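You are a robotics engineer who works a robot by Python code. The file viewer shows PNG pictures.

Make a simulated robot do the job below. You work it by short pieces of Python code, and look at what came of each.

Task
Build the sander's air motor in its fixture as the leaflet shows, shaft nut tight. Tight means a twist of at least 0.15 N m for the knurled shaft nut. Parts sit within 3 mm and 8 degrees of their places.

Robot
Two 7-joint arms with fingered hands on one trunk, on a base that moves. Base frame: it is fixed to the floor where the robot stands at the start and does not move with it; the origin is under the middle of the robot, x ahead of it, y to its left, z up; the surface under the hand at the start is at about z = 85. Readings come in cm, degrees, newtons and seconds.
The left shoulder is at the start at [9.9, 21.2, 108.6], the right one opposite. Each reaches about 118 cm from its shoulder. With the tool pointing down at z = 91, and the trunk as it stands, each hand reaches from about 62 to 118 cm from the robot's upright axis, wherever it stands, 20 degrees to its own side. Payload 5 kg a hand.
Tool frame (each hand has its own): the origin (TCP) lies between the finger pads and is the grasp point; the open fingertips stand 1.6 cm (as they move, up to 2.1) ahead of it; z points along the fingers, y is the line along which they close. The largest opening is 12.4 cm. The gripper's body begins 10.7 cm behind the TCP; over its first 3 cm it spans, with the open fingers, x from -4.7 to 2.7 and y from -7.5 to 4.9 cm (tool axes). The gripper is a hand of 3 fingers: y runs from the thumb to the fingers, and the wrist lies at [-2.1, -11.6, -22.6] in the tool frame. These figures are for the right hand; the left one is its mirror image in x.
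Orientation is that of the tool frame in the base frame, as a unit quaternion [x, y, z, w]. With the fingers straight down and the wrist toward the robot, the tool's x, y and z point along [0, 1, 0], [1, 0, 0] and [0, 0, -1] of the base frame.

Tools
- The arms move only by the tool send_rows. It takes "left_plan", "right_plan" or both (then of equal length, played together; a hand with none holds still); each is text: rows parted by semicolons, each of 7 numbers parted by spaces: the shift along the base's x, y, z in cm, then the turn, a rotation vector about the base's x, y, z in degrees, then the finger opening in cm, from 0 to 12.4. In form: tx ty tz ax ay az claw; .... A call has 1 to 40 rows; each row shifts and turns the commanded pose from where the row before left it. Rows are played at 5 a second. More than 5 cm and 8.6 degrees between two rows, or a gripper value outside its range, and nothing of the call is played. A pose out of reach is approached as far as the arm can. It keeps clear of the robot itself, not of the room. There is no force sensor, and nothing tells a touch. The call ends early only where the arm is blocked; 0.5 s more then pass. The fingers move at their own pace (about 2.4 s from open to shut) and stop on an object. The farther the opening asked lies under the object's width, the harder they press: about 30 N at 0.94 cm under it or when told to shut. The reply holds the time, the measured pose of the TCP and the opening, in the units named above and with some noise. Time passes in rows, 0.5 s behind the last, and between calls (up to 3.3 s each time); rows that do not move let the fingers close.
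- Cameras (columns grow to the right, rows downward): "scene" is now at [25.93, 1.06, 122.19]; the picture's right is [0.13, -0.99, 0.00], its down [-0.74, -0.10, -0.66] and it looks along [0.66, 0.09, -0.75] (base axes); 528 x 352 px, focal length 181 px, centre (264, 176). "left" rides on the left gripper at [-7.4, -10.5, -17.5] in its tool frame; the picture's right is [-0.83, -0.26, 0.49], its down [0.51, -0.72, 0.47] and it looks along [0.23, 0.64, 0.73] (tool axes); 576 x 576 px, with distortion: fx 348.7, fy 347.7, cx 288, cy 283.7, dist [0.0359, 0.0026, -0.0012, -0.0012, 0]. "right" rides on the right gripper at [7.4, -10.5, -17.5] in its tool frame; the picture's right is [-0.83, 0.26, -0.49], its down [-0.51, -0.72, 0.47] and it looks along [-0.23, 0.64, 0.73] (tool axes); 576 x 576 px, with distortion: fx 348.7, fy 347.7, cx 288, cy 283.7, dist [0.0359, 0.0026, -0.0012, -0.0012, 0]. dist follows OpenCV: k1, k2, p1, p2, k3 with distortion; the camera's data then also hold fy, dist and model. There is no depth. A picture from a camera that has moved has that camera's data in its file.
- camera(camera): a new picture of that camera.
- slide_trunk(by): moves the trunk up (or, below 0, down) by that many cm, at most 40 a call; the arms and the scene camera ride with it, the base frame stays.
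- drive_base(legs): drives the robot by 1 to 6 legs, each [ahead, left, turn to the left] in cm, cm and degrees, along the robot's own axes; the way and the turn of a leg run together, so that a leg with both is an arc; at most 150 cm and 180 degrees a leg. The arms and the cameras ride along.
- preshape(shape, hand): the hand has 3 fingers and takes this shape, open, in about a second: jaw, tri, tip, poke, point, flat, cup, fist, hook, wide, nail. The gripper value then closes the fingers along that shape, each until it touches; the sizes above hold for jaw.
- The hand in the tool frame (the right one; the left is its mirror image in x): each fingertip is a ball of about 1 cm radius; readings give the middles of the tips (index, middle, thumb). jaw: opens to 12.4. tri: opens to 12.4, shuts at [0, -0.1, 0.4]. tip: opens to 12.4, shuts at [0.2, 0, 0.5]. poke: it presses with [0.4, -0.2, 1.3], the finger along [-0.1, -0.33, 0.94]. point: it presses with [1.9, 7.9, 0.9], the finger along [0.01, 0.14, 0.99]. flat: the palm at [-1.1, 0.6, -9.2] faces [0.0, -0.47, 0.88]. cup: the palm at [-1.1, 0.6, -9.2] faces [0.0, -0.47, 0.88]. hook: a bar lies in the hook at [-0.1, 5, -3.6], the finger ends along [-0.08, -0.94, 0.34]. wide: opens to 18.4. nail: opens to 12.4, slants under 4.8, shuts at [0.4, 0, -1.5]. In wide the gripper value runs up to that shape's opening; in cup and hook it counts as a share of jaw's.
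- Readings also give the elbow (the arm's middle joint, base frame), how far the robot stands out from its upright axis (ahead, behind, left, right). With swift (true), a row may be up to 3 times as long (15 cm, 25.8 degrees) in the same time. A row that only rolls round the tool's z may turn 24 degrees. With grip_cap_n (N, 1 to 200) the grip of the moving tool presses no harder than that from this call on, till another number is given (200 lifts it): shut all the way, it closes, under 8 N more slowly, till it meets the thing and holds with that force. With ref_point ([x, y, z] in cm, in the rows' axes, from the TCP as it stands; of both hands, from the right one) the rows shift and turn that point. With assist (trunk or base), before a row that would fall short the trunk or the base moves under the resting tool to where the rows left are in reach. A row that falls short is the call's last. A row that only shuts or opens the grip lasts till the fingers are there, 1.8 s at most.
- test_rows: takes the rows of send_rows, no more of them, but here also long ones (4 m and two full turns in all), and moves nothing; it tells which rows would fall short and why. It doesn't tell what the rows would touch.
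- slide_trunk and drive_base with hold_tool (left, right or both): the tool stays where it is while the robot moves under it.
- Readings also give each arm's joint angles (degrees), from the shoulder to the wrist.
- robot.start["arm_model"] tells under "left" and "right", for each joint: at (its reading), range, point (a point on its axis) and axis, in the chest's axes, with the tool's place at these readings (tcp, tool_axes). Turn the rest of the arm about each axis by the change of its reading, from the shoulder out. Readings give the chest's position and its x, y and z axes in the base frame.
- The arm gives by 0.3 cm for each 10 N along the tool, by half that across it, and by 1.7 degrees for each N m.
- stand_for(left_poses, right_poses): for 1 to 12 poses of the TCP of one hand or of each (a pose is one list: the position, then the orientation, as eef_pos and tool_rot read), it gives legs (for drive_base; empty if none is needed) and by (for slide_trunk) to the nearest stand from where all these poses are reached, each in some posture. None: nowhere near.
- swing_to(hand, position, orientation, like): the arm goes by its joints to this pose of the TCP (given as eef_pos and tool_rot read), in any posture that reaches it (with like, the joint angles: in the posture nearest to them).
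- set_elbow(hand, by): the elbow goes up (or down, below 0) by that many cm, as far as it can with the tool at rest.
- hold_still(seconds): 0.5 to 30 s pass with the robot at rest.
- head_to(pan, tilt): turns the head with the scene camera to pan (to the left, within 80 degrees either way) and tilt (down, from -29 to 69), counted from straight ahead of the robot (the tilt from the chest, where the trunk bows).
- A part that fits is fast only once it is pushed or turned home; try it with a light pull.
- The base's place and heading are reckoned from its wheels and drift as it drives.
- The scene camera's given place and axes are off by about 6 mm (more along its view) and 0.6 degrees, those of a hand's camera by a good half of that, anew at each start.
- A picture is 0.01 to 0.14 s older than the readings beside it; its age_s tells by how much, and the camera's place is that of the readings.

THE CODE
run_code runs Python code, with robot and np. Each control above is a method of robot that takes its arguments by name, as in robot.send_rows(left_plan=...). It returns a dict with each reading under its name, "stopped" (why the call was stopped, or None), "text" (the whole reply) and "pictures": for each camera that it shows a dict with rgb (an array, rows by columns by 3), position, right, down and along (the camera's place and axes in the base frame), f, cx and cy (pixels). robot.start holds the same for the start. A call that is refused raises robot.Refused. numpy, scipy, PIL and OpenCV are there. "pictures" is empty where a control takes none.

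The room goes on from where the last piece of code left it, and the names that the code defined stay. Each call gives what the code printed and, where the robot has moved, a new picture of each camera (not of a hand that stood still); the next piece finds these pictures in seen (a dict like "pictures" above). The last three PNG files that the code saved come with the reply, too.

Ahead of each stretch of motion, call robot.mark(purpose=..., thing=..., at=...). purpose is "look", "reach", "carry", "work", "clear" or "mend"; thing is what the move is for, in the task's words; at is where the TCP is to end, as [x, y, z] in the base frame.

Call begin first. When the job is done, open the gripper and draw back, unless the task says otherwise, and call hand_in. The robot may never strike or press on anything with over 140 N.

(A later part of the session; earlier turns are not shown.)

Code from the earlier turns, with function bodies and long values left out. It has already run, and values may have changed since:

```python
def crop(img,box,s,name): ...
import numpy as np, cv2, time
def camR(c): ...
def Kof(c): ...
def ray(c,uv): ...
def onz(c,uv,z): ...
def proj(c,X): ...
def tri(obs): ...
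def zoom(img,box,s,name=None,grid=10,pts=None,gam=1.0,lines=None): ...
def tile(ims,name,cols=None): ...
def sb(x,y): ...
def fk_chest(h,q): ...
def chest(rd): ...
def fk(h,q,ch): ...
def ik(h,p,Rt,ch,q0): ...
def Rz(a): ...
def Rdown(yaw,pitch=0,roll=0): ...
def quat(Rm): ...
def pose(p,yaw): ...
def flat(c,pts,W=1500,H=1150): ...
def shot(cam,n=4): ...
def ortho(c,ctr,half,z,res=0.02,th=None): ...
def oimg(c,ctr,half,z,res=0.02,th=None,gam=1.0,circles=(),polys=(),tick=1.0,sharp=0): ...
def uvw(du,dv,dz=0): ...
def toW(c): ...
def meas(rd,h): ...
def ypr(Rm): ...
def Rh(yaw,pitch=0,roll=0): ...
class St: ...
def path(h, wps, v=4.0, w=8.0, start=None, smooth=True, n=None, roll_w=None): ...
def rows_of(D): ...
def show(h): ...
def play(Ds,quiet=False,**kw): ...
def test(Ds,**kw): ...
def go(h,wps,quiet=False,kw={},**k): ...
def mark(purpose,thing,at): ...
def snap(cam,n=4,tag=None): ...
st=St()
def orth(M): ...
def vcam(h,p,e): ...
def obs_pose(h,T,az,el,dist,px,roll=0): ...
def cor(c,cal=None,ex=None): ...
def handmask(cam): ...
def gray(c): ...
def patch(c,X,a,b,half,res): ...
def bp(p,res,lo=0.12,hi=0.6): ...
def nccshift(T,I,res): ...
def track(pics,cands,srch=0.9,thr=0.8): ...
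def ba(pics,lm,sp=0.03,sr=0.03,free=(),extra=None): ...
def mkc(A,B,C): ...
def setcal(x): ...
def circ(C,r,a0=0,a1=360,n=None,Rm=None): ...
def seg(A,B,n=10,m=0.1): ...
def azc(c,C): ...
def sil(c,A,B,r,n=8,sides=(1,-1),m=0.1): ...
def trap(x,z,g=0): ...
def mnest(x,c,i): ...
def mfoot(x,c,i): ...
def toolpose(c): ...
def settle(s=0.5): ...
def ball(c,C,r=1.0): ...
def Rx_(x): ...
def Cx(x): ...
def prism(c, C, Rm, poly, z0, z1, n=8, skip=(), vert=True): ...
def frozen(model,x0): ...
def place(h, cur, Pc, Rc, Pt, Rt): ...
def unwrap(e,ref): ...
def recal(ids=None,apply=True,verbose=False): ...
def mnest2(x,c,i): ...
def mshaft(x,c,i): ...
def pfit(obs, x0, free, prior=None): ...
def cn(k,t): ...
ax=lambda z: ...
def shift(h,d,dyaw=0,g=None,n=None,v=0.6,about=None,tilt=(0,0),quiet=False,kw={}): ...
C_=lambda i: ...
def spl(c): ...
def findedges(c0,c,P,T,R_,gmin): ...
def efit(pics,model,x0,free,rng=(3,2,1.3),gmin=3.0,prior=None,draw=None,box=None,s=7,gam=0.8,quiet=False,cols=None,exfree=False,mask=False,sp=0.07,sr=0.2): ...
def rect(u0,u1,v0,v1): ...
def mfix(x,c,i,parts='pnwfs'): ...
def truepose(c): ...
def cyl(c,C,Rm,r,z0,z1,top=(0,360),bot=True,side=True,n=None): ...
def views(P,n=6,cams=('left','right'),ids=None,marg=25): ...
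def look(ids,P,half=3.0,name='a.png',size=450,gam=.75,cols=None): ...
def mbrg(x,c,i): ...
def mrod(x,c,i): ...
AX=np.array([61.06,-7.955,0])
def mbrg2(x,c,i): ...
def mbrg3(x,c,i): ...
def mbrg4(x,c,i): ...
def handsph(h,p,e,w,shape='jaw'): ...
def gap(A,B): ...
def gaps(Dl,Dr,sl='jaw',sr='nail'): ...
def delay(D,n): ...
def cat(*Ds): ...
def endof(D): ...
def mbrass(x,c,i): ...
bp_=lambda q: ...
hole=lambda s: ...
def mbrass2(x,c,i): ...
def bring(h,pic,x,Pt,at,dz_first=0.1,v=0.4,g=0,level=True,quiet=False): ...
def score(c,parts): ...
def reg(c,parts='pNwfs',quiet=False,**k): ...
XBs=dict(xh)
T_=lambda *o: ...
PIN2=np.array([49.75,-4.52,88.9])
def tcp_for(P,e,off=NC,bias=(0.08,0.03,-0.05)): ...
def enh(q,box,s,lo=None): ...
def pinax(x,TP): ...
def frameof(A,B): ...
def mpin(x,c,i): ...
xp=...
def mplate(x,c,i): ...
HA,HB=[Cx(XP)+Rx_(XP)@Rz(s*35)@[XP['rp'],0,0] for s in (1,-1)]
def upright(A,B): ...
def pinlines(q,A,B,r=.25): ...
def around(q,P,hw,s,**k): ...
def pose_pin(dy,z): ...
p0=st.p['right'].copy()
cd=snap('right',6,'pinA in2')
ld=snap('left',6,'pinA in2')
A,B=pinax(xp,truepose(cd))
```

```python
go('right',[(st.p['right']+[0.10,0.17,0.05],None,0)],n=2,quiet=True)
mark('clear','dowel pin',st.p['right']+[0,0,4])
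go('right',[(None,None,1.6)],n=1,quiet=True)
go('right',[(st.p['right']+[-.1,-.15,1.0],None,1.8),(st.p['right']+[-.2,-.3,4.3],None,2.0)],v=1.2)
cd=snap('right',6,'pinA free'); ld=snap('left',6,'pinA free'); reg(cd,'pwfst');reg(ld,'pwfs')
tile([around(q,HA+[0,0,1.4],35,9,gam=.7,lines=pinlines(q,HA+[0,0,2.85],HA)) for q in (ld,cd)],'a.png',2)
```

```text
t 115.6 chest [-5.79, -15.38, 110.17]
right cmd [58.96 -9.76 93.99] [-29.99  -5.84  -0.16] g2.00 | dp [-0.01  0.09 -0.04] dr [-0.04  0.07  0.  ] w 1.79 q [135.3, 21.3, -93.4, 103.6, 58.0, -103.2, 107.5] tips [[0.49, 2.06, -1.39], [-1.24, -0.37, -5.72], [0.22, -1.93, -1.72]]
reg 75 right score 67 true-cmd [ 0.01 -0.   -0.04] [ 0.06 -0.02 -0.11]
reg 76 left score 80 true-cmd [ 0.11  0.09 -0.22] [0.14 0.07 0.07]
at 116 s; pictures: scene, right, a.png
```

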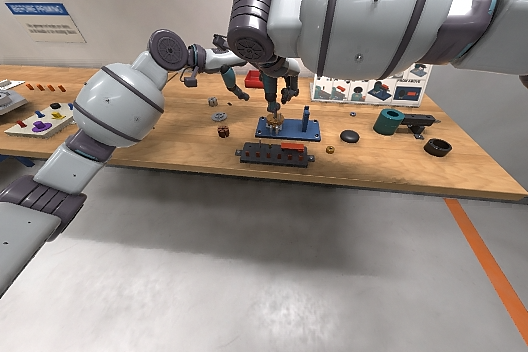

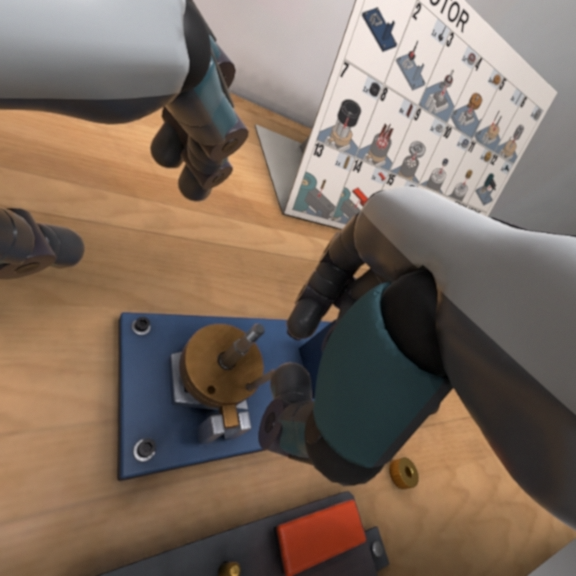

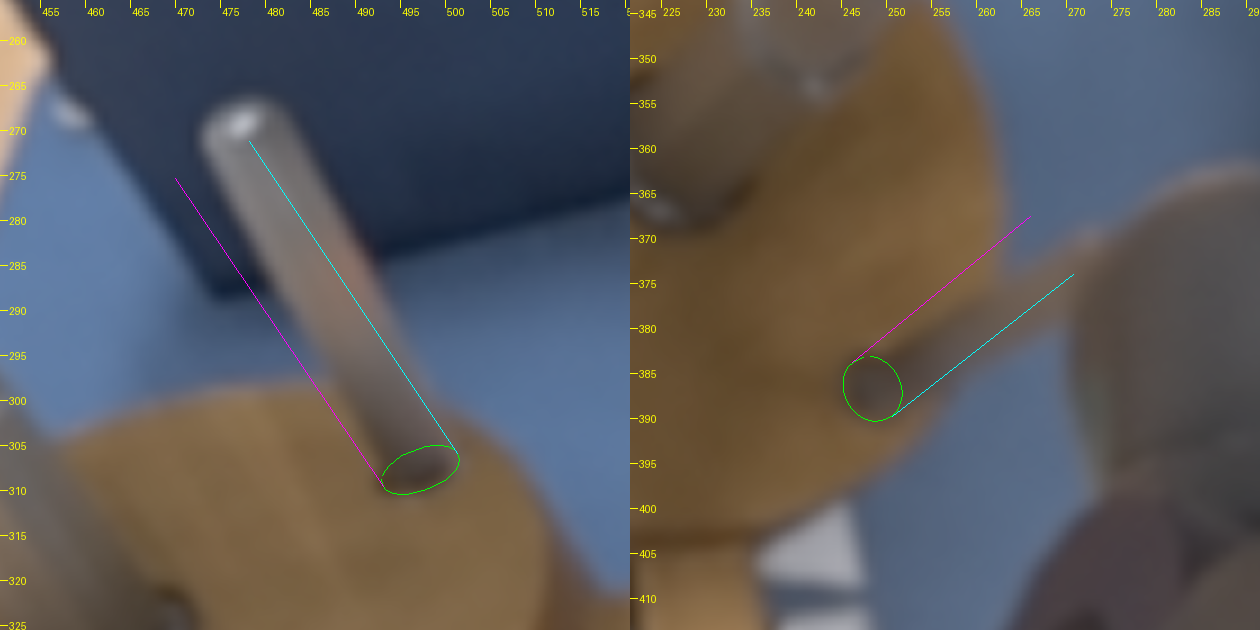

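```python
q=st.pics[50]; x=XBs; Hc=Cx(x)+Rx_(x)@Rz(35)@[2.367,0,0]; d=cor(q)['position']-Hc; print(np.degrees(np.arctan2(np.hypot(*d[:2]),d[2])))
st.vk=None
L_=[proj(cor(q),circ(Hc-[0,0,z],.27,n=30)[0]) for z in (0,.4,.6,.8)]
q2=st.pics[75]; L2=[proj(cor(q2),circ(HB-[0,0,z],.27,n=30)[0]) for z in (0,.4,.6,.8)]
tile([around(q,Hc,10,22,gam=.9),around(q,Hc,10,22,lines=L_),around(q2,HB,10,22,gam=.6),around(q2,HB,10,22,gam=.6,lines=L2)],'a.png')
def mpinw(x,c,i):
    A=np.array([x['u1'],x['v1'],x['z1']]);B=np.array([x['u0'],x['v0'],89.44]);Rm=frameof(A,B);a=azc(c,B)
    if c['cam']=='left': return sil(c,B,A,.25,14,m=.08)+[circ(B,.27,a-80,a+80,8),circ(A-Rm[:,2]*.05,.22,a+110,a+250,8,Rm)]
    return sil(c,B,B+(A-B)*.8,.25,10,m=.1)
xw=efit([ld,cd],mpinw,dict(u0=HA[0],v0=HA[1],u1=58.95,v1=-9.6,z1=92.3),['u0','v0','u1','v1','z1'],rng=(2,1.3),draw='b.png',gmin=1.5,prior=dict(u0=.02,v0=.02))
```

```text
22.33583896613541
u0=59.079(0.01) v0=-9.309(0.02) u1=58.833(0.22) v1=-9.341(0.50) z1=92.509(0.25) | n [(42, 44), (20, 20)] med 0.26
at 116 s; pictures: a.png, b.png
```

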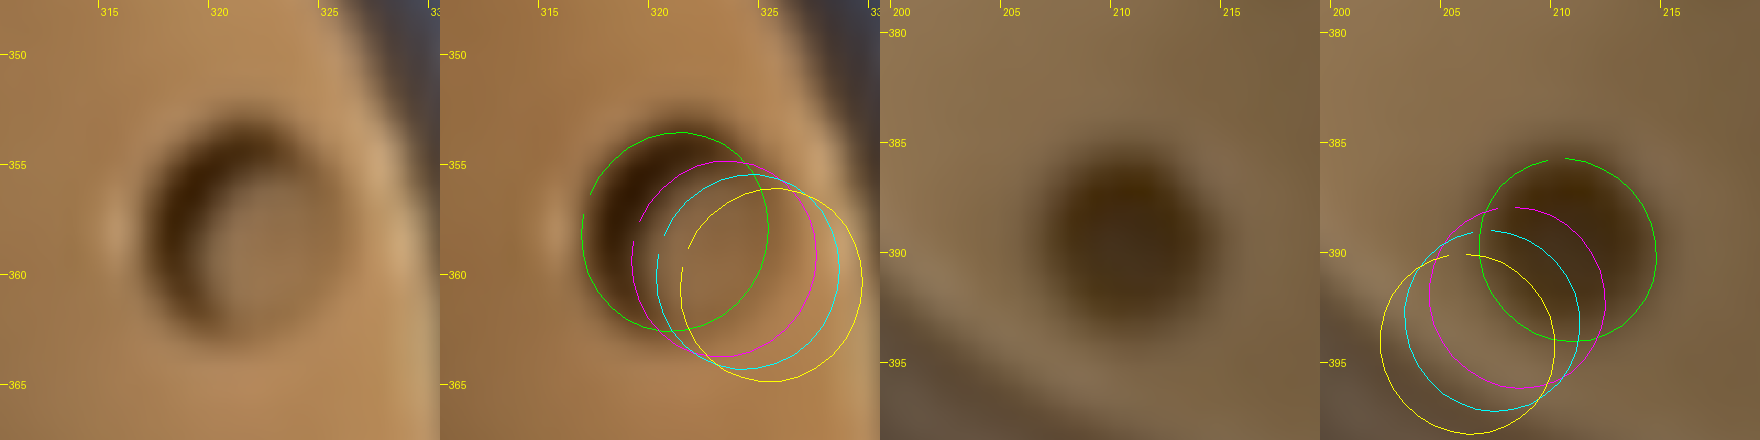

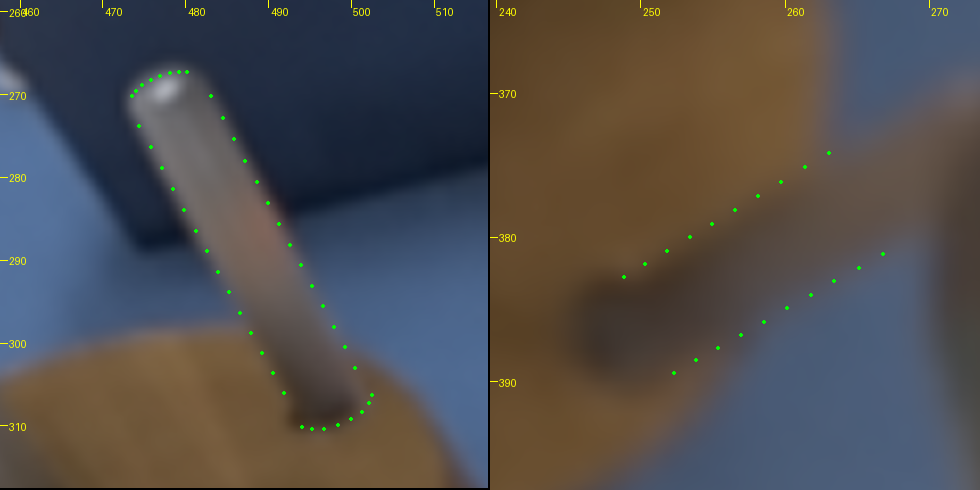

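```python
TC=np.array([0.15,-0.08,0.45])
eR=np.array([45.,-6,-12]); pr=tcp_for(PIN2+[0,0,2.4],eR,TC,(0.08,0.03,0.0))
mark('reach','dowel pin',pr)
Dr=path('right',[(st.p['right']+[-2.5,-.5,1.2],(-20,-6,0),3),(pr+[0.5,-.5,2.2],(38,-6,-10),8)],v=2.2,w=7.5)
print(gaps(path('left',[(None,None,None)]),Dr,sr='jaw'))
play({'right':Dr},quiet=True)
r=robot.preshape(shape='tip',hand='right'); st.rd=r; st.g['right']=12.4
go('right',[(pr,eR,1.8)],n=9); settle(); show('right')
c=snap('right',6,'pin2 hover'); reg(c,'pwfst')
tile([around(c,PIN2,40,8,gam=.6),around(c,HA+[0,0,1.5],40,8,gam=.6)],'a.png')
```

```text
[4.1, 4.6, 6.1, 6.7, 7.0, 6.9, 7.0, 7.3, 7.7, 8.0, 7.3, 6.8]
t 121.5 chest [-5.89, -15.44, 110.35]
right cmd [49.73 -4.57 91.78] [ 45.  -6. -12.] g1.80 | dp [ 0.02  0.01 -0.12] dr [ 0.24  0.15 -0.29] w 2.44 q [135.7, 32.4, -95.7, 120.5, 56.4, -63.6, 50.8] tips [[0.2, 1.7, 0.43], [-1.24, -0.36, -5.84], [-0.01, -2.27, 0.32]]
right cmd [49.73 -4.57 91.78] [ 45.  -6. -12.] g1.80 | dp [ 0.04  0.01 -0.13] dr [ 0.24  0.15 -0.29] w 1.76 q [135.7, 32.4, -95.7, 120.5, 56.4, -63.6, 50.8] tips [[0.22, 1.9, 0.47], [-1.31, -0.34, -5.59], [0.09, -1.96, 0.37]]
reg 77 right score 62 true-cmd [ 0.06 -0.06 -0.02] [-0.43 -0.06  0.21]
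at 122 s; pictures: scene, right, a.png
```

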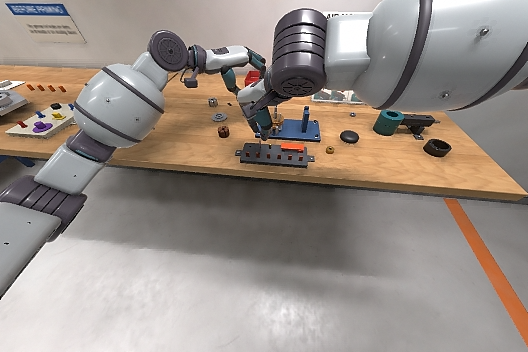

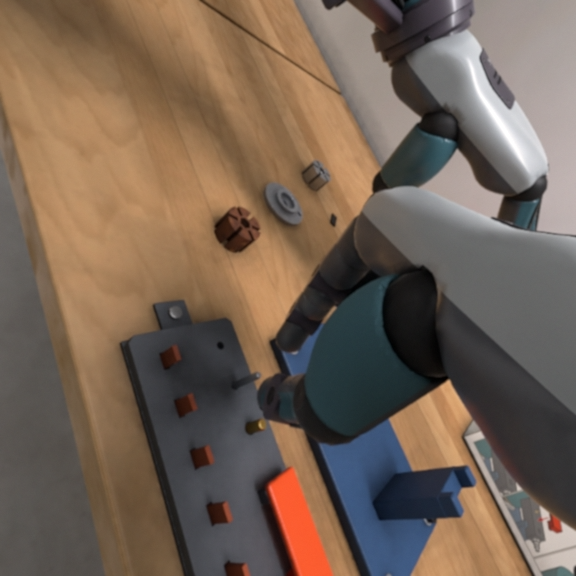

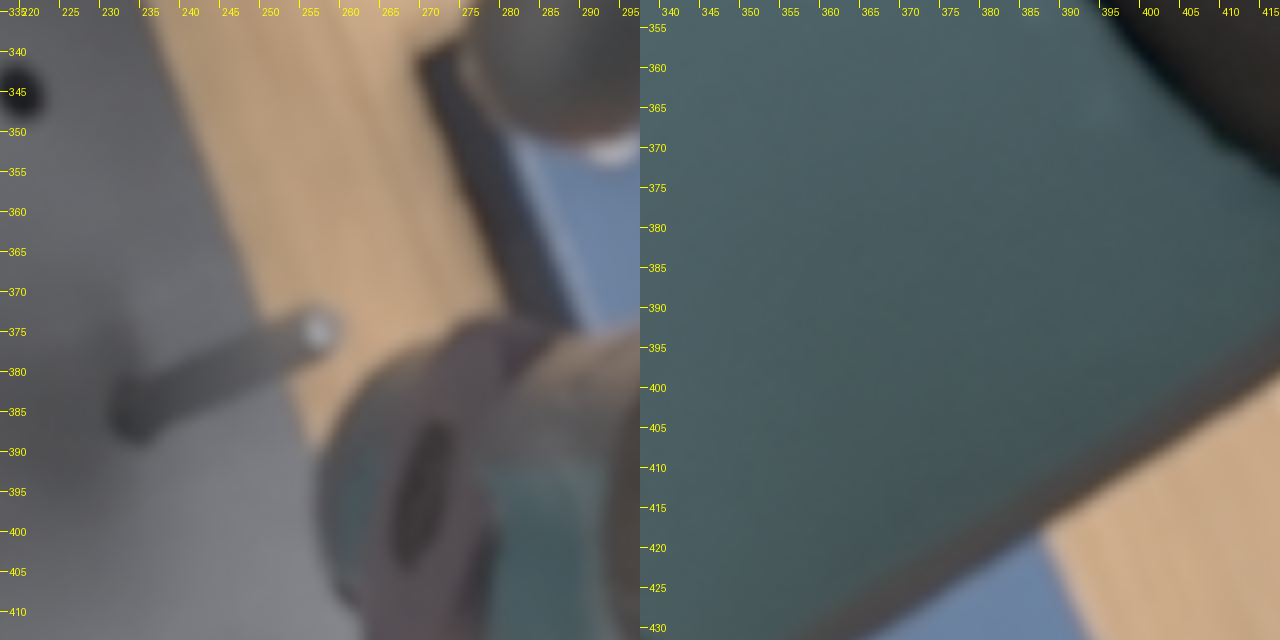

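```python
tp,tR=truepose(c)
P=onz(cor(c),(257.7,374.7),88.9); print(P, onz(cor(c),(234,385),86.17))
P=(P+PIN2)/2
d=P-(tp+tR@TC); print(d)
assert np.linalg.norm(d[:2])<0.3
p0=st.p['right'].copy()
go('right',[(p0+[d[0],d[1],-1],None,1.5),(p0+[d[0],d[1],d[2]-0.6],None,1.5)],v=0.8,quiet=True)
go('right',[(None,None,0)],n=1,kw=dict(grip_cap_n=7)); 
c=snap('right',4,'pin2 grip')
mark('carry','dowel pin',HB+[0,0,2.8])
go('right',[(st.p['right']+[0,0,2.6],None,0)],v=0.7)
c2=snap('right',6,'pin2 lifted')
tile([zoom(q,(235,315,325,400),7,gam=.5) for q in (c,c2)],'a.png')
```

```text
[49.68 -4.54 88.9 ] [49.75 -4.49 86.17]
[-0.02  0.08 -2.38]
t 125.0 chest [-5.87, -15.43, 110.34]
right cmd [49.71 -4.49 88.8 ] [ 45.  -6. -12.] g0.00 | dp [-0.09  0.08 -0.05] dr [ 0.15  0.21 -0.31] w 0.0 q [132.9, 32.2, -96.6, 120.7, 52.7, -63.2, 51.9] tips [[0.25, 0.96, 0.6], [-1.18, -0.49, -6.11], [0.11, -1.25, 0.28]]
t 126.6 chest [-5.89, -15.44, 110.35]
right cmd [49.71 -4.49 91.4 ] [ 45.  -6. -12.] g0.00 | dp [-0.03  0.12 -0.15] dr [ 0.15  0.21 -0.31] w 0.0 q [134.4, 32.3, -95.0, 120.6, 55.7, -64.2, 50.6] tips [[0.28, 0.87, 0.57], [-1.15, -0.19, -7.05], [0.04, -1.04, 0.4]]
at 127 s; pictures: scene, right, a.png
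```

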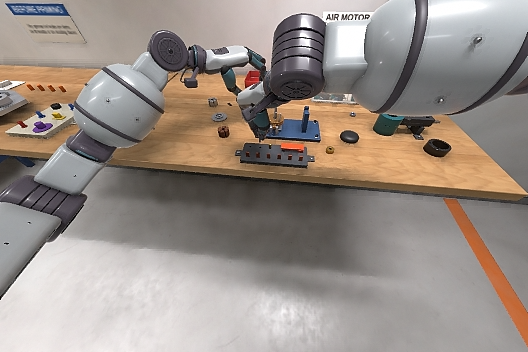

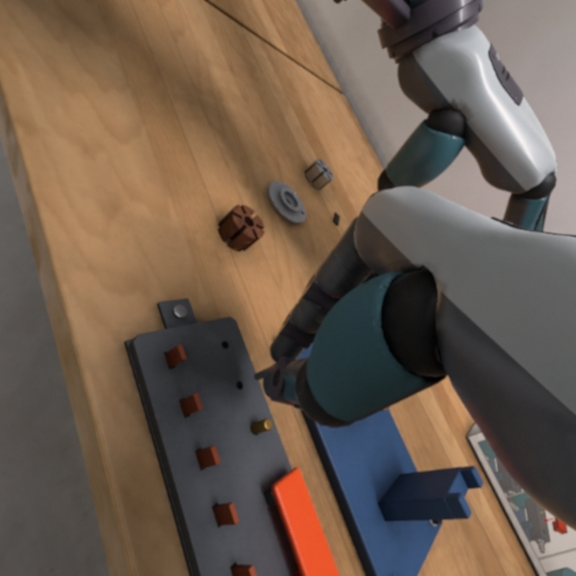

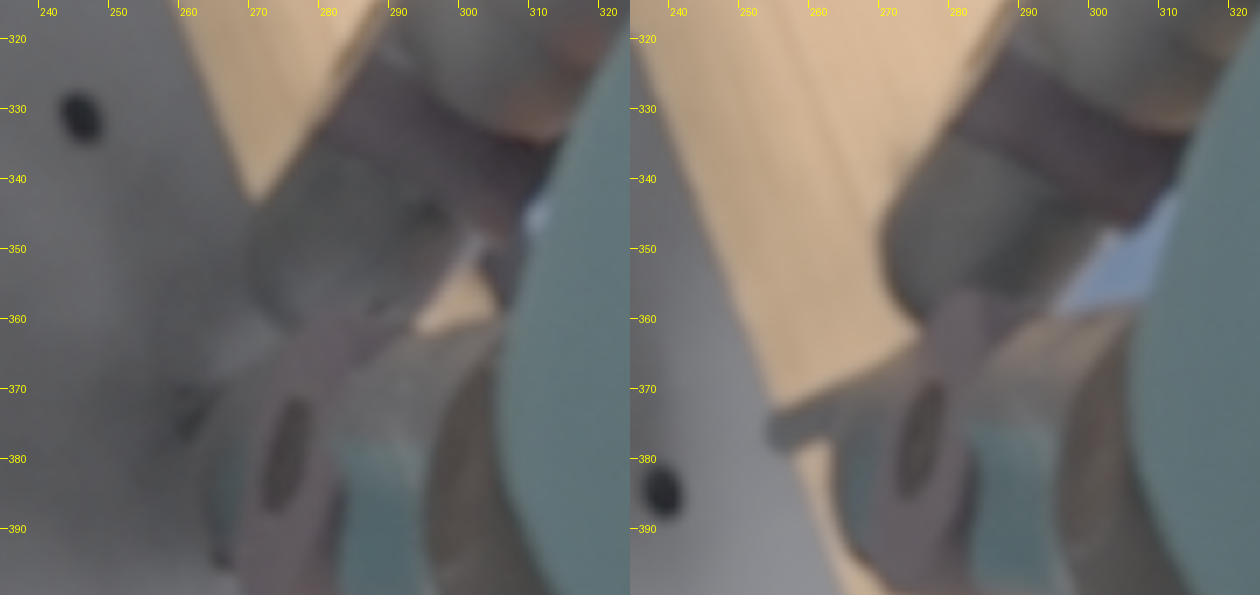

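```python
pr=tcp_for(HB+[0,0,0.7+2.9],eR,TC,(0.05,0.0,-.03))
Dr=path('right',[((53,-5.2,93.8),None,0),(pr+[-1,.2,.5],None,0),(pr,None,0)],v=1.8)
print(gaps(path('left',[(None,None,None)]),Dr,sr='jaw'))
play({'right':Dr}); settle()
cc=snap('right',8,'pinB v1'); lc=snap('left',8,'pinB v1'); reg(cc,'pwfst');reg(lc,'pwfs')
tile([around(lc,HB+[0,0,1.8],45,8,gam=.7),around(cc,HB+[0,0,1.2],45,8,gam=.6)],'a.png',2)
```

```text
[6.9, 6.9, 7.0, 7.4, 7.2, 6.1, 5.1, 4.2, 3.7]
t 128.7 chest [-5.73, -15.26, 109.87]
right cmd [59.1  -6.58 93.53] [ 45.  -6. -12.] g0.00 | dp [-0.13  0.05 -0.18] dr [ 0.15  0.21 -0.31] w 0.0 q [136.2, 32.4, -94.9, 108.1, 63.4, -58.0, 37.9] tips [[0.28, 0.87, 0.57], [-1.15, -0.19, -7.05], [0.04, -1.04, 0.4]]
reg 80 right score 78 true-cmd [ 0.06 -0.16 -0.14] [-0.41 -0.03  0.21]
reg 81 left score 78 true-cmd [ 0.12  0.07 -0.23] [0.12 0.11 0.06]
at 129 s; pictures: scene, right, a.png
```

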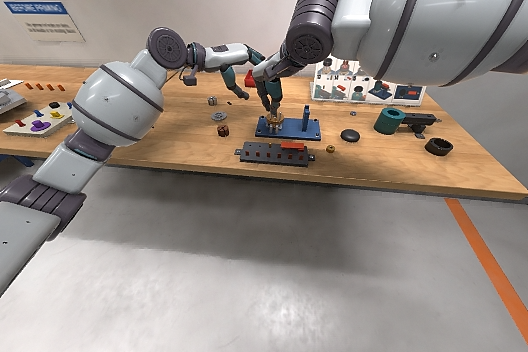

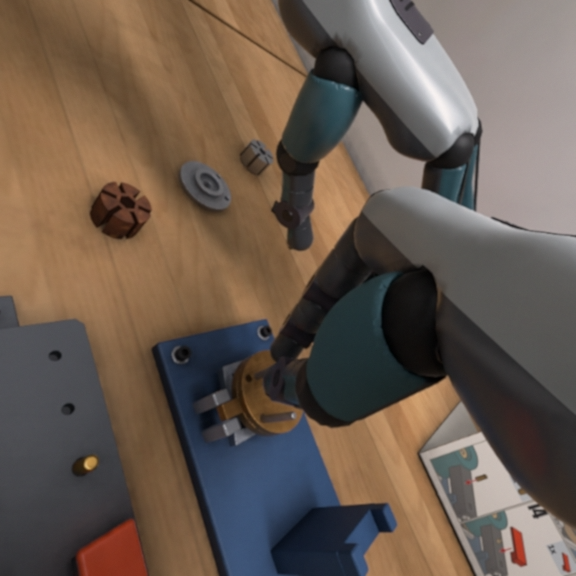

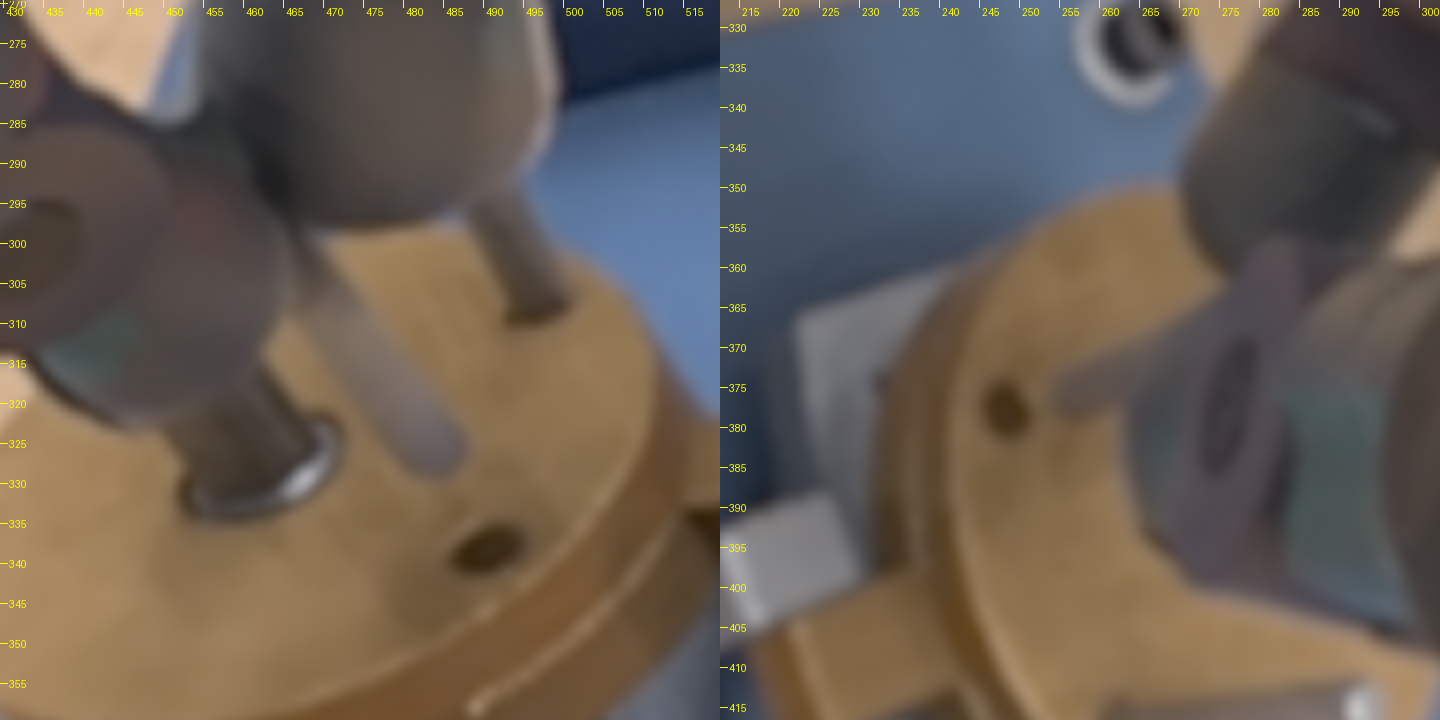

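```python
B0,e=tri([(cor(lc),(484,326.7)),(cor(cc),(256.7,376.5))]); print(B0,e)
def mheld(x,c,i):
    B=Cx(x);Rm=Rx_(x);z=Rm[:,2];a=azc(c,B)
    if c['cam']=='left': return sil(c,B+z*.1,B+z*1.3,.25,10)+[circ(B+z*.04,.22,a-70,a+70,8,Rm)]
    return sil(c,B+z*.1,B+z*1.5,.25,10,sides=(-1,))+sil(c,B+z*.1,B+z*.6,.25,4,sides=(1,))+[circ(B+z*.04,.22,a-70,a+70,8,Rm)]
xq=efit([lc,cc],mheld,dict(u=B0[0],v=B0[1],z=B0[2],ru=0,rv=0),['u','v','z','ru','rv'],rng=(2,1.2),draw='a.png',box=25,s=9,gmin=1.5)
tp,tR=truepose(cc); print('at grip',tR.T@(Cx(xq)+Rx_(xq)@[0,0,2.85]-tp))
hb=efit([lc,cc],lambda x,c,i:[circ(Cx(x),x['r'],n=16)],dict(u=HB[0],v=HB[1],z=89.43,r=.27),['u','v','z','r'],rng=(1.5,1))
def mpinw(x,c,i):
    A=np.array([x['u1'],x['v1'],x['z1']]);B=np.array([x['u0'],x['v0'],89.44]);Rm=frameof(A,B);a=azc(c,B)
    return sil(c,B,A,.25,14,m=.08)+[circ(B,.28,a-80,a+80,8),circ(A-Rm[:,2]*.05,.22,a+110,a+250,8,Rm)]
xw=efit([st.pics[76],cc],mpinw,dict(u0=HA[0],v0=HA[1],u1=58.9,v1=-9.5,z1=92.38),['u0','v0','u1','v1','z1'],rng=(2,1.3),draw='b.png',gmin=1.5)
```

```text
[59.16 -6.73 90.23] [0.03, 0.03]
u=59.130(0.02) v=-6.696(0.02) z=90.190(0.02) ru=2.422(1.24) rv=2.049(1.35) | n [(28, 28), (22, 22)] med 0.21 
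at grip [-0.02 -0.04  0.37]
u=59.147(0.01) v=-6.572(0.01) z=89.428(0.01) r=0.246(0.01) | n [(16, 16), (16, 16)] med 0.15 
u0=59.119(0.01) v0=-9.345(0.01) u1=58.976(0.01) v1=-9.704(0.01) z1=92.331(0.01) | n [(44, 44), (41, 44)] med 0.18
at 129 s; pictures: a.png, b.png
```

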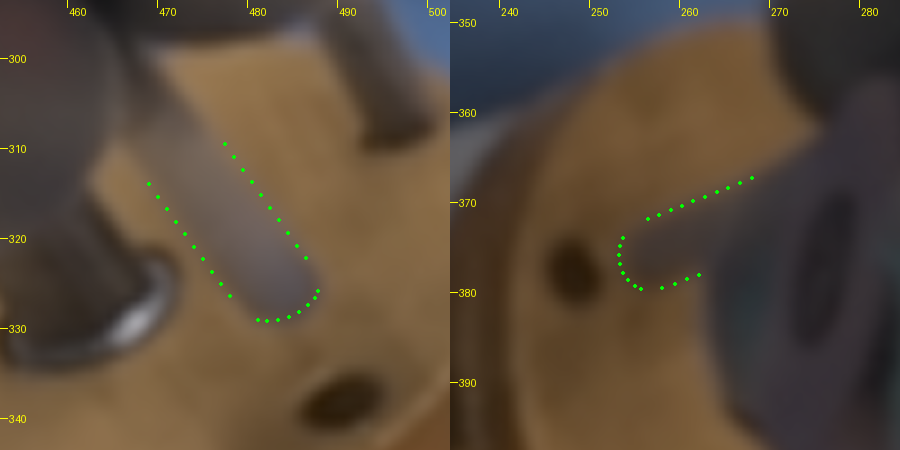

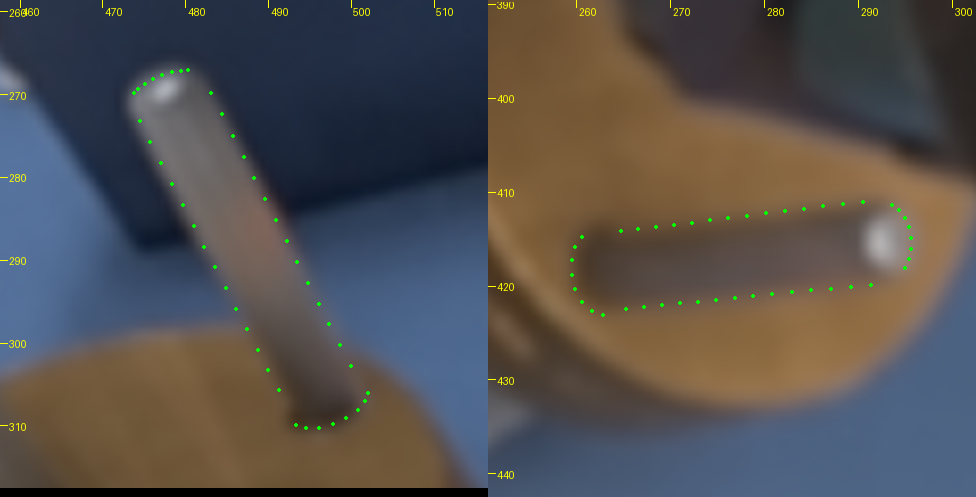

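```python
HB=Cx(hb)
xq.update(ru=1.2,rv=.8,a=0)
bring('right',cc,xq,HB+[0,0,-.3],0,dz_first=.25,v=.17)
cd=snap('right',6,'pinB in'); ld=snap('left',6,'pinB in'); reg(cd,'pwfst');reg(ld,'pwfs')
tile([around(q,HB+[0,0,1.2],40,8,gam=.7,lines=pinlines(q,HB+[0,0,2.9],HB)) for q in (ld,cd)],'a.png',2)
```

```text
t 130.9 chest [-5.72, -15.26, 109.87]
right cmd [59.08 -6.39 92.47] [ 45.15  -5.72 -13.42] g0.00 | dp [ 0.03  0.08 -0.06] dr [-0.01 -0.03 -0.33] w 0.0 q [135.7, 31.6, -95.5, 108.2, 61.1, -58.7, 38.7] tips [[0.28, 0.87, 0.57], [-1.15, -0.19, -7.05], [0.04, -1.04, 0.4]]
reg 82 right score 66 true-cmd [ 0.05 -0.09 -0.12] [-0.55 -0.15 -0.01]
reg 83 left score 76 true-cmd [ 0.11  0.08 -0.23] [0.22 0.08 0.05]
at 131 s; pictures: scene, right, a.png
```

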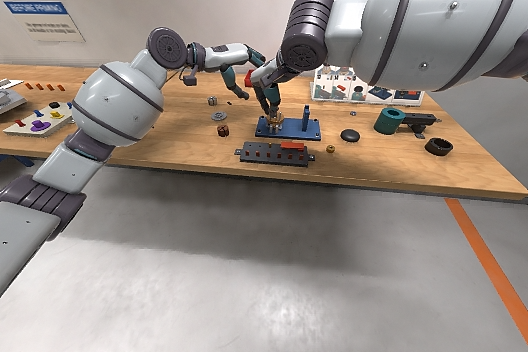

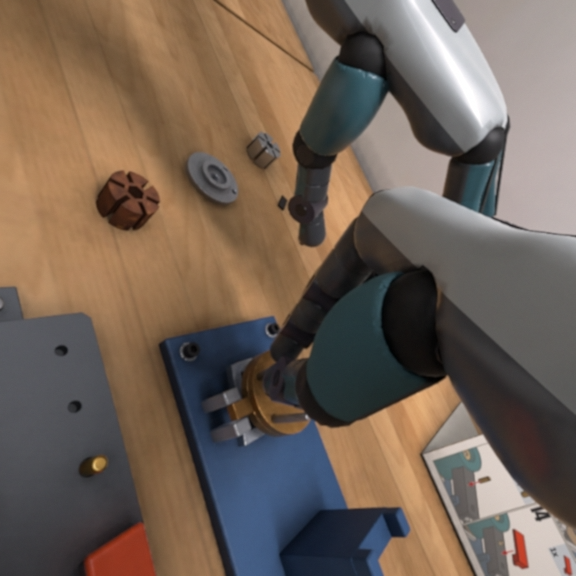

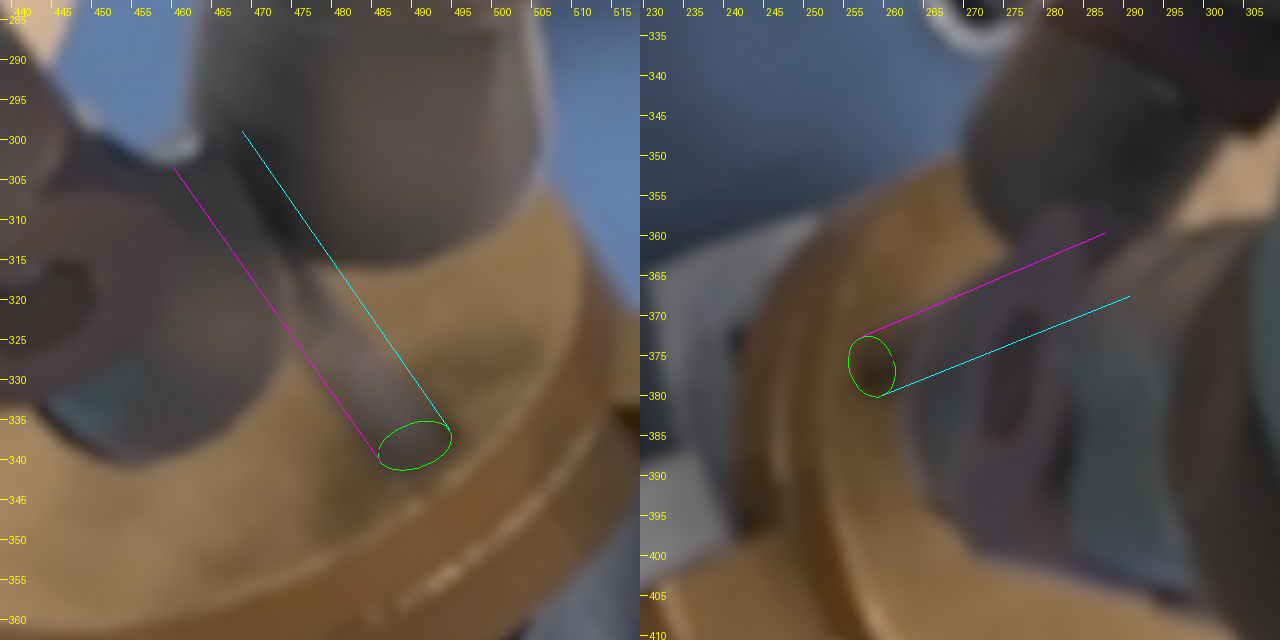

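```python
go('right',[(st.p['right']+[0,-.05,-.2],None,0)],n=1,quiet=True)
mark('clear','dowel pin',st.p['right']+[0,0,2.4])
go('right',[(None,None,1.3)],n=1,quiet=True)
go('right',[(st.p['right']+[0,0,2.4],None,1.4)],v=1.0)
cd=snap('right',6,'pinB free'); ld=snap('left',6,'pinB free'); reg(cd,'pwfst');reg(ld,'pwfs')
tile([around(q,(HA+HB)/2+[0,0,1.4],45,7.5,gam=.7,lines=pinlines(q,HB+[0,0,2.9],HB)+pinlines(q,HA+[0,0,2.9],HA)) for q in (ld,cd)],'a.png',2)
```

```text
t 134.6 chest [-5.7, -15.24, 109.88]
right cmd [59.08 -6.44 94.67] [ 45.15  -5.72 -13.42] g1.40 | dp [-0.02 -0.06  0.01] dr [ 0.09 -0.09 -0.32] w 1.29 q [137.5, 31.7, -94.9, 108.0, 63.6, -59.3, 37.6] tips [[0.19, 1.68, 0.6], [-1.2, -0.39, -5.63], [0.03, -1.74, 0.25]]
reg 84 right score 84 true-cmd [ 0.14 -0.11 -0.04] [-0.43 -0.16 -0.13]
reg 85 left score 80 true-cmd [ 0.2   0.08 -0.11] [0.06 0.04 0.17]
at 135 s; pictures: scene, right, a.png
```

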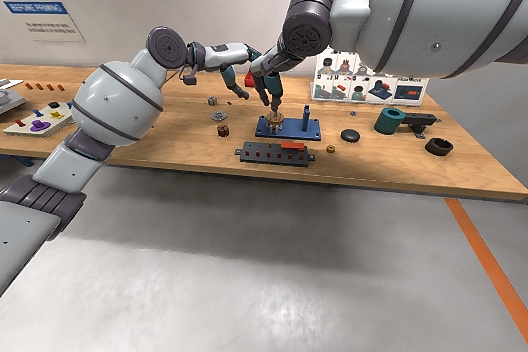

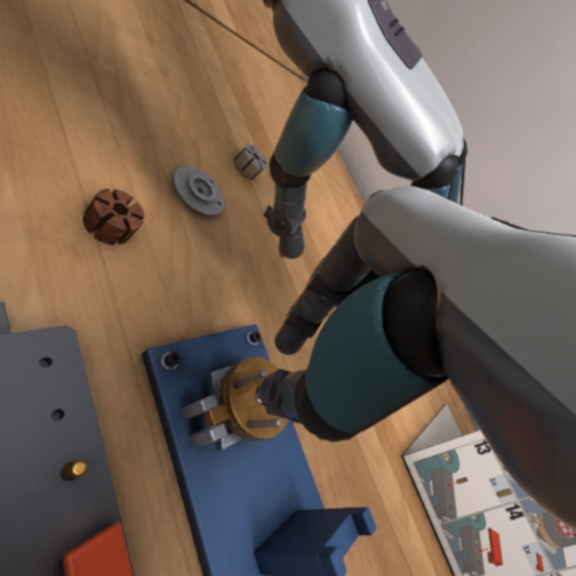

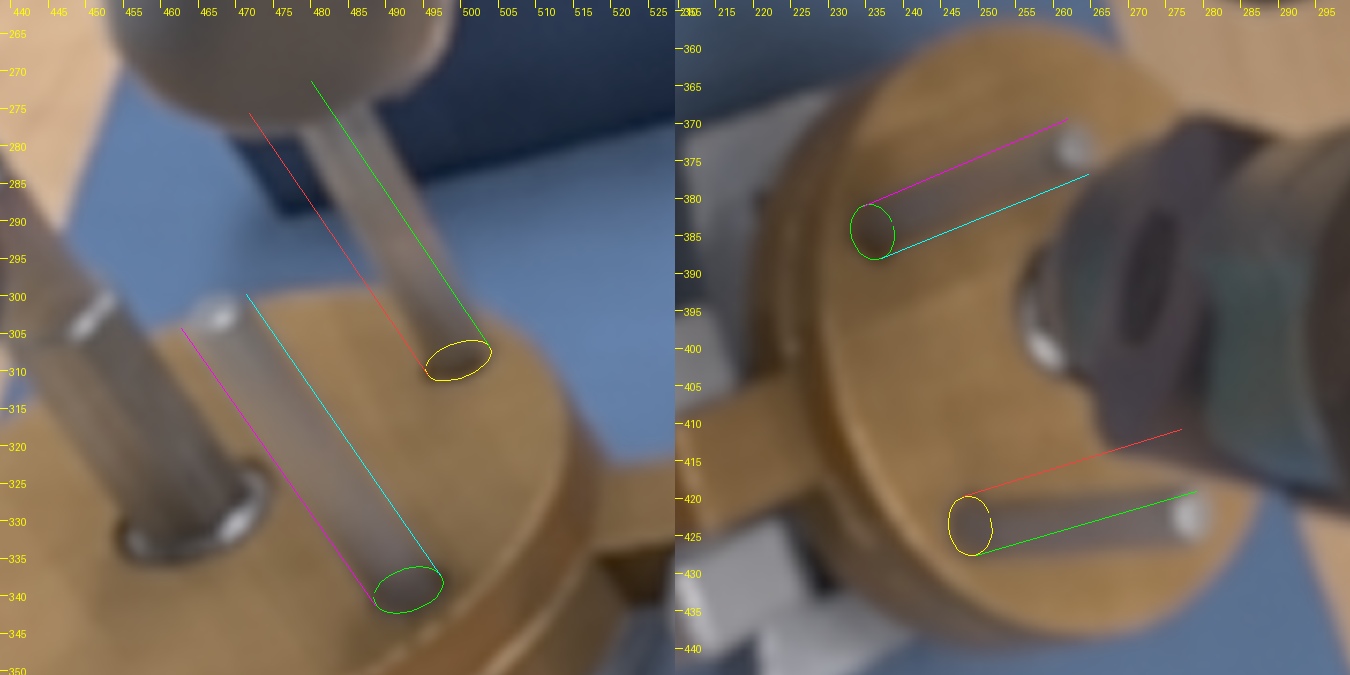

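```python
HA=np.array([59.11,-9.29,89.43])
e=st.e['right'].copy(); IT=np.array([0.19,1.68,0.6]); bias=(0.12,-0.1,-.05); dr=np.array([.31,.95,0])
fin=HA+[0,0,2.55]-dr*1.27
pa=tcp_for(fin-dr*1.0,e,IT,bias); pb=tcp_for(fin,e,IT,bias)
mark('mend','dowel pin',pb)
p0=st.p['right'].copy()
D1=path('right',[((p0+pa)/2*[1,1,0]+[-.7,0,p0[2]],None,None),(pa*[1,1,0]+[0,0,p0[2]-.3],None,None),(pa,None,None)],v=1.3)
D2=path('right',[(pb,None,None)],start=endof(D1),v=.2,smooth=False)
play({'right':cat(D1,D2)})
cd=snap('right',6,'nudge'); ld=snap('left',6,'nudge'); reg(cd,'pwfst');reg(ld,'pwfs')
tile([around(q,(HA+HB)/2+[0,0,1.4],45,7.5,gam=.7,lines=pinlines(q,HB+[0,0,2.9],HB)+pinlines(q,HA+[0,0,2.9],HA)) for q in (ld,cd)],'a.png',2)
```

```text
t 137.6 chest [-5.76, -15.38, 110.08]
right cmd [ 57.41 -11.66  92.49] [ 45.15  -5.72 -13.42] g1.40 | dp [-0.04  0.09 -0.13] dr [-0.01 -0.03 -0.33] w 1.29 q [135.2, 38.5, -95.2, 113.4, 61.4, -58.3, 36.7] tips [[0.19, 1.68, 0.6], [-1.2, -0.39, -5.63], [0.03, -1.74, 0.25]]
reg 86 right score 97 true-cmd [-0.06 -0.11 -0.12] [-0.4   0.05 -0.11]
reg 87 left score 77 true-cmd [ 0.11  0.1  -0.21] [0.2  0.14 0.04]
at 138 s; pictures: scene, right, a.png
```

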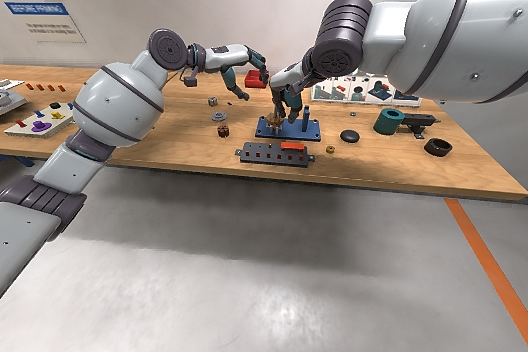

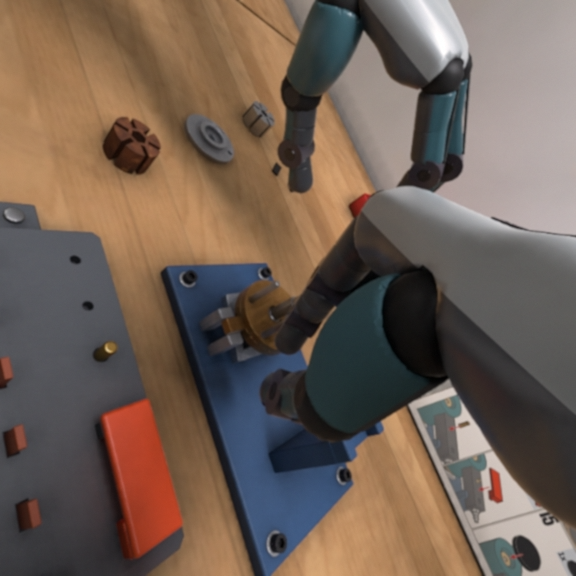

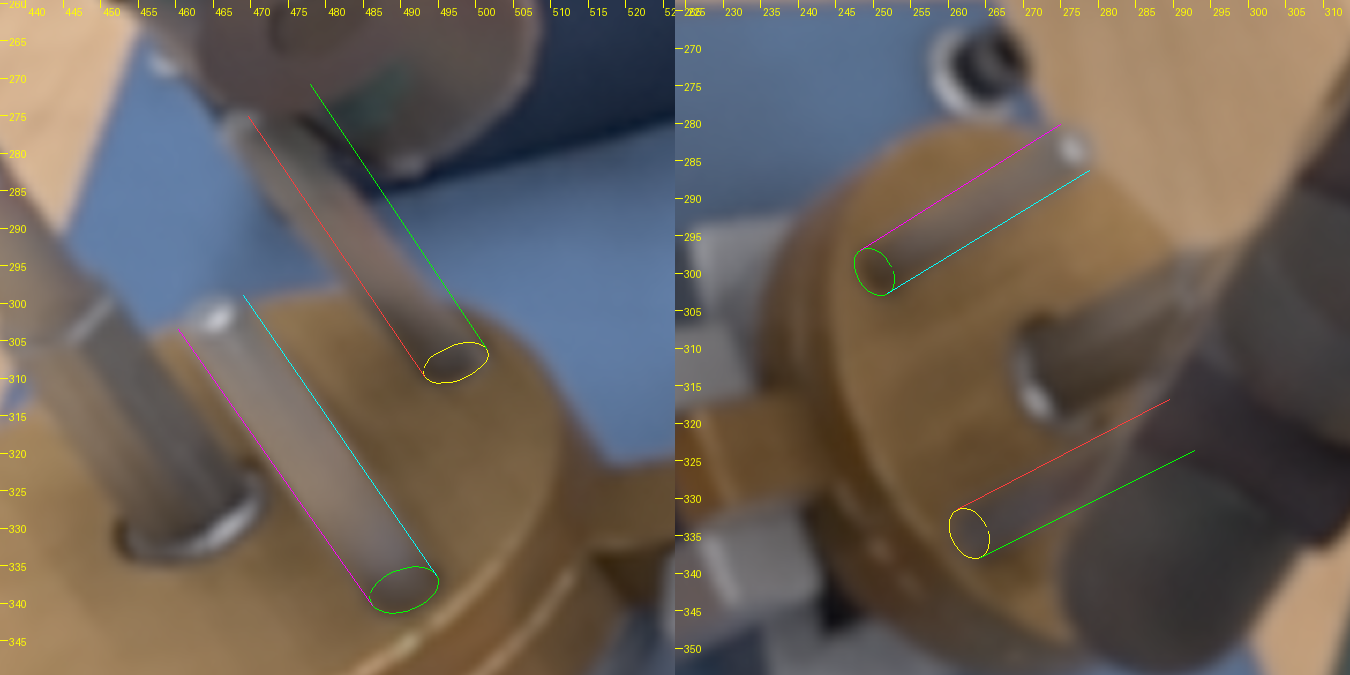

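```python
go('right',[(st.p['right']-dr*0.9,None,None)],v=.15,smooth=False); settle()
cd=snap('right',6,'nudge2'); ld=snap('left',6,'nudge2'); reg(cd,'pwfst');reg(ld,'pwfs')
tile([around(q,(HA+HB)/2+[0,0,1.4],45,7.5,gam=.7,lines=pinlines(q,HB+[0,0,2.9],HB)+pinlines(q,HA+[0,0,2.9],HA)) for q in (ld,cd)],'a.png',2)
```

```text
t 139.2 chest [-5.77, -15.38, 110.08]
right cmd [ 57.13 -12.51  92.49] [ 45.15  -5.72 -13.42] g1.40 | dp [ 0.1  -0.01  0.  ] dr [-0.01 -0.03 -0.33] w 1.29 q [135.2, 39.5, -95.0, 113.9, 61.6, -58.2, 36.1] tips [[0.19, 1.68, 0.6], [-1.2, -0.39, -5.63], [0.03, -1.74, 0.25]]
reg 88 right score 87 true-cmd [ 0.1 -0.1 -0. ] [-0.44  0.04 -0.07]
reg 89 left score 81 true-cmd [ 0.1   0.08 -0.21] [0.12 0.16 0.11]
at 140 s; pictures: scene, right, a.png
```

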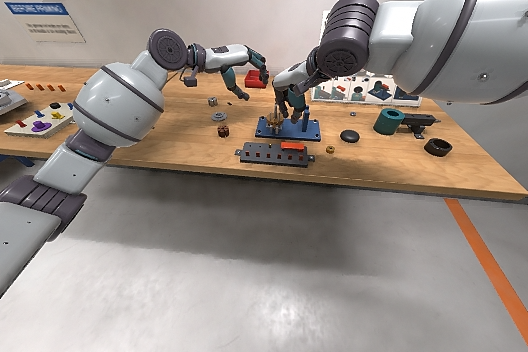

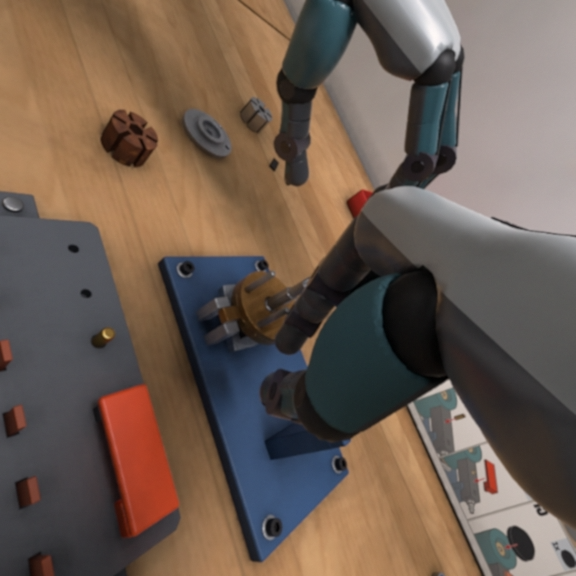

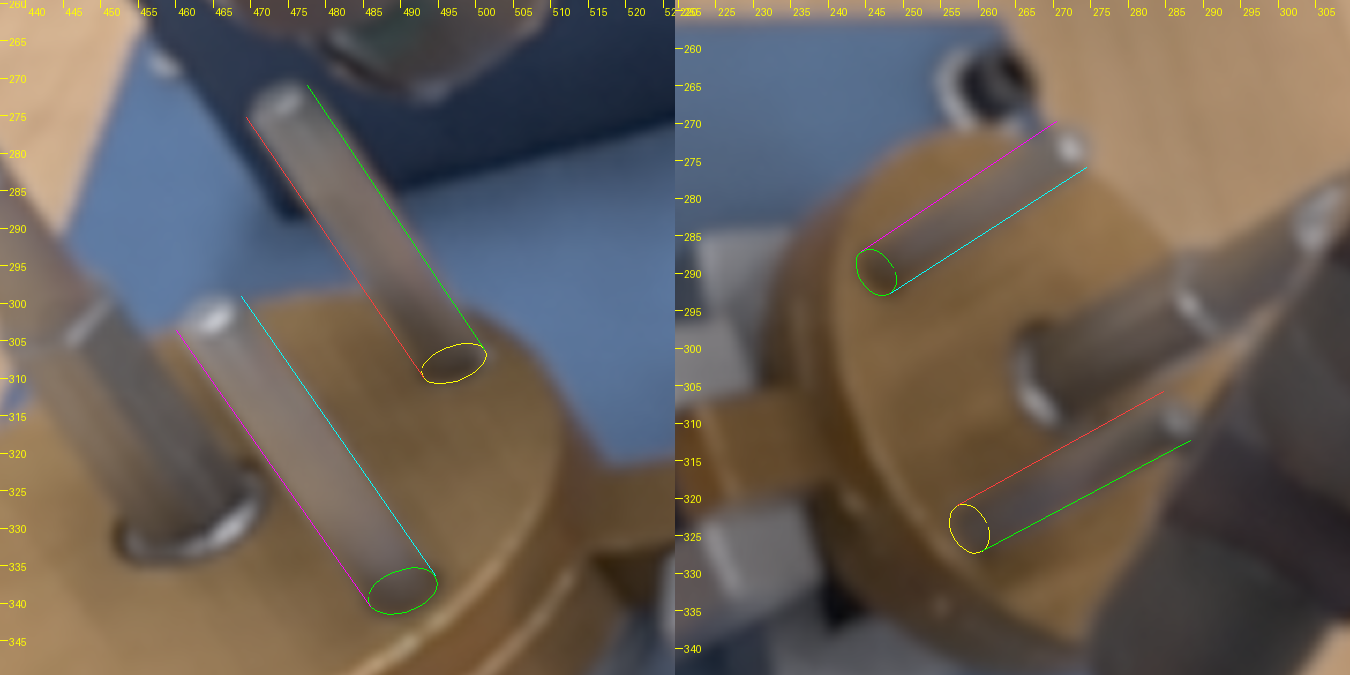

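```python
print(views(AX+[0,0,90.5],30,ids=[5,20,37,38,52,60,69,75,76,84,85,88,89,86]))
def enh2(q,P,hw,s,gam=.9):
    uv=proj(cor(q),P)[0];box=[int(v) for v in (uv[0]-hw,uv[1]-hw,uv[0]+hw,uv[1]+hw)];return enh(q,box,s)
ims=[enh2(st.pics[i],AX+[0,0,90.7],24,9) for i in (20,89,88,75,38,52)]
tile(ims,'a.png',3)
print(views((75.6,18.8,87),8))
```

```text
[(22.1, 69, 'r', [253, 337], -51, 51), (24.3, 75, 'r', [233, 354], -50, 55), (24.9, 60, 'l', [454, 316], -58, 31), (24.9, 76, 'l', [454, 316], -58, 31), (24.9, 85, 'l', [456, 317], -58, 32), (24.9, 89, 'l', [453, 316], -58, 32), (25.3, 52, 'l', [453, 317], -58, 31), (28.4, 5, 'l', [487, 305], -64, 35), (28.4, 20, 'l', [488, 305], -64, 35), (28.4, 37, 'l', [488, 305], -64, 36), (32.2, 38, 'r', [112, 322], 35, 36)]
[(44.0, 36, 'r', [360, 116], 51, 26), (45.7, 34, 'r', [339, 140], 51, 30), (46.0, 82, 'r', [266, 145], 37, 25), (46.7, 80, 'r', [259, 151], 38, 26), (47.0, 84, 'r', [253, 156], 38, 28), (47.6, 53, 'r', [402, 159], 31, 21), (47.9, 32, 'r', [311, 177], 51, 31), (48.4, 55, 'r', [322, 154], 44, 28)]
at 140 s; pictures: a.png
```

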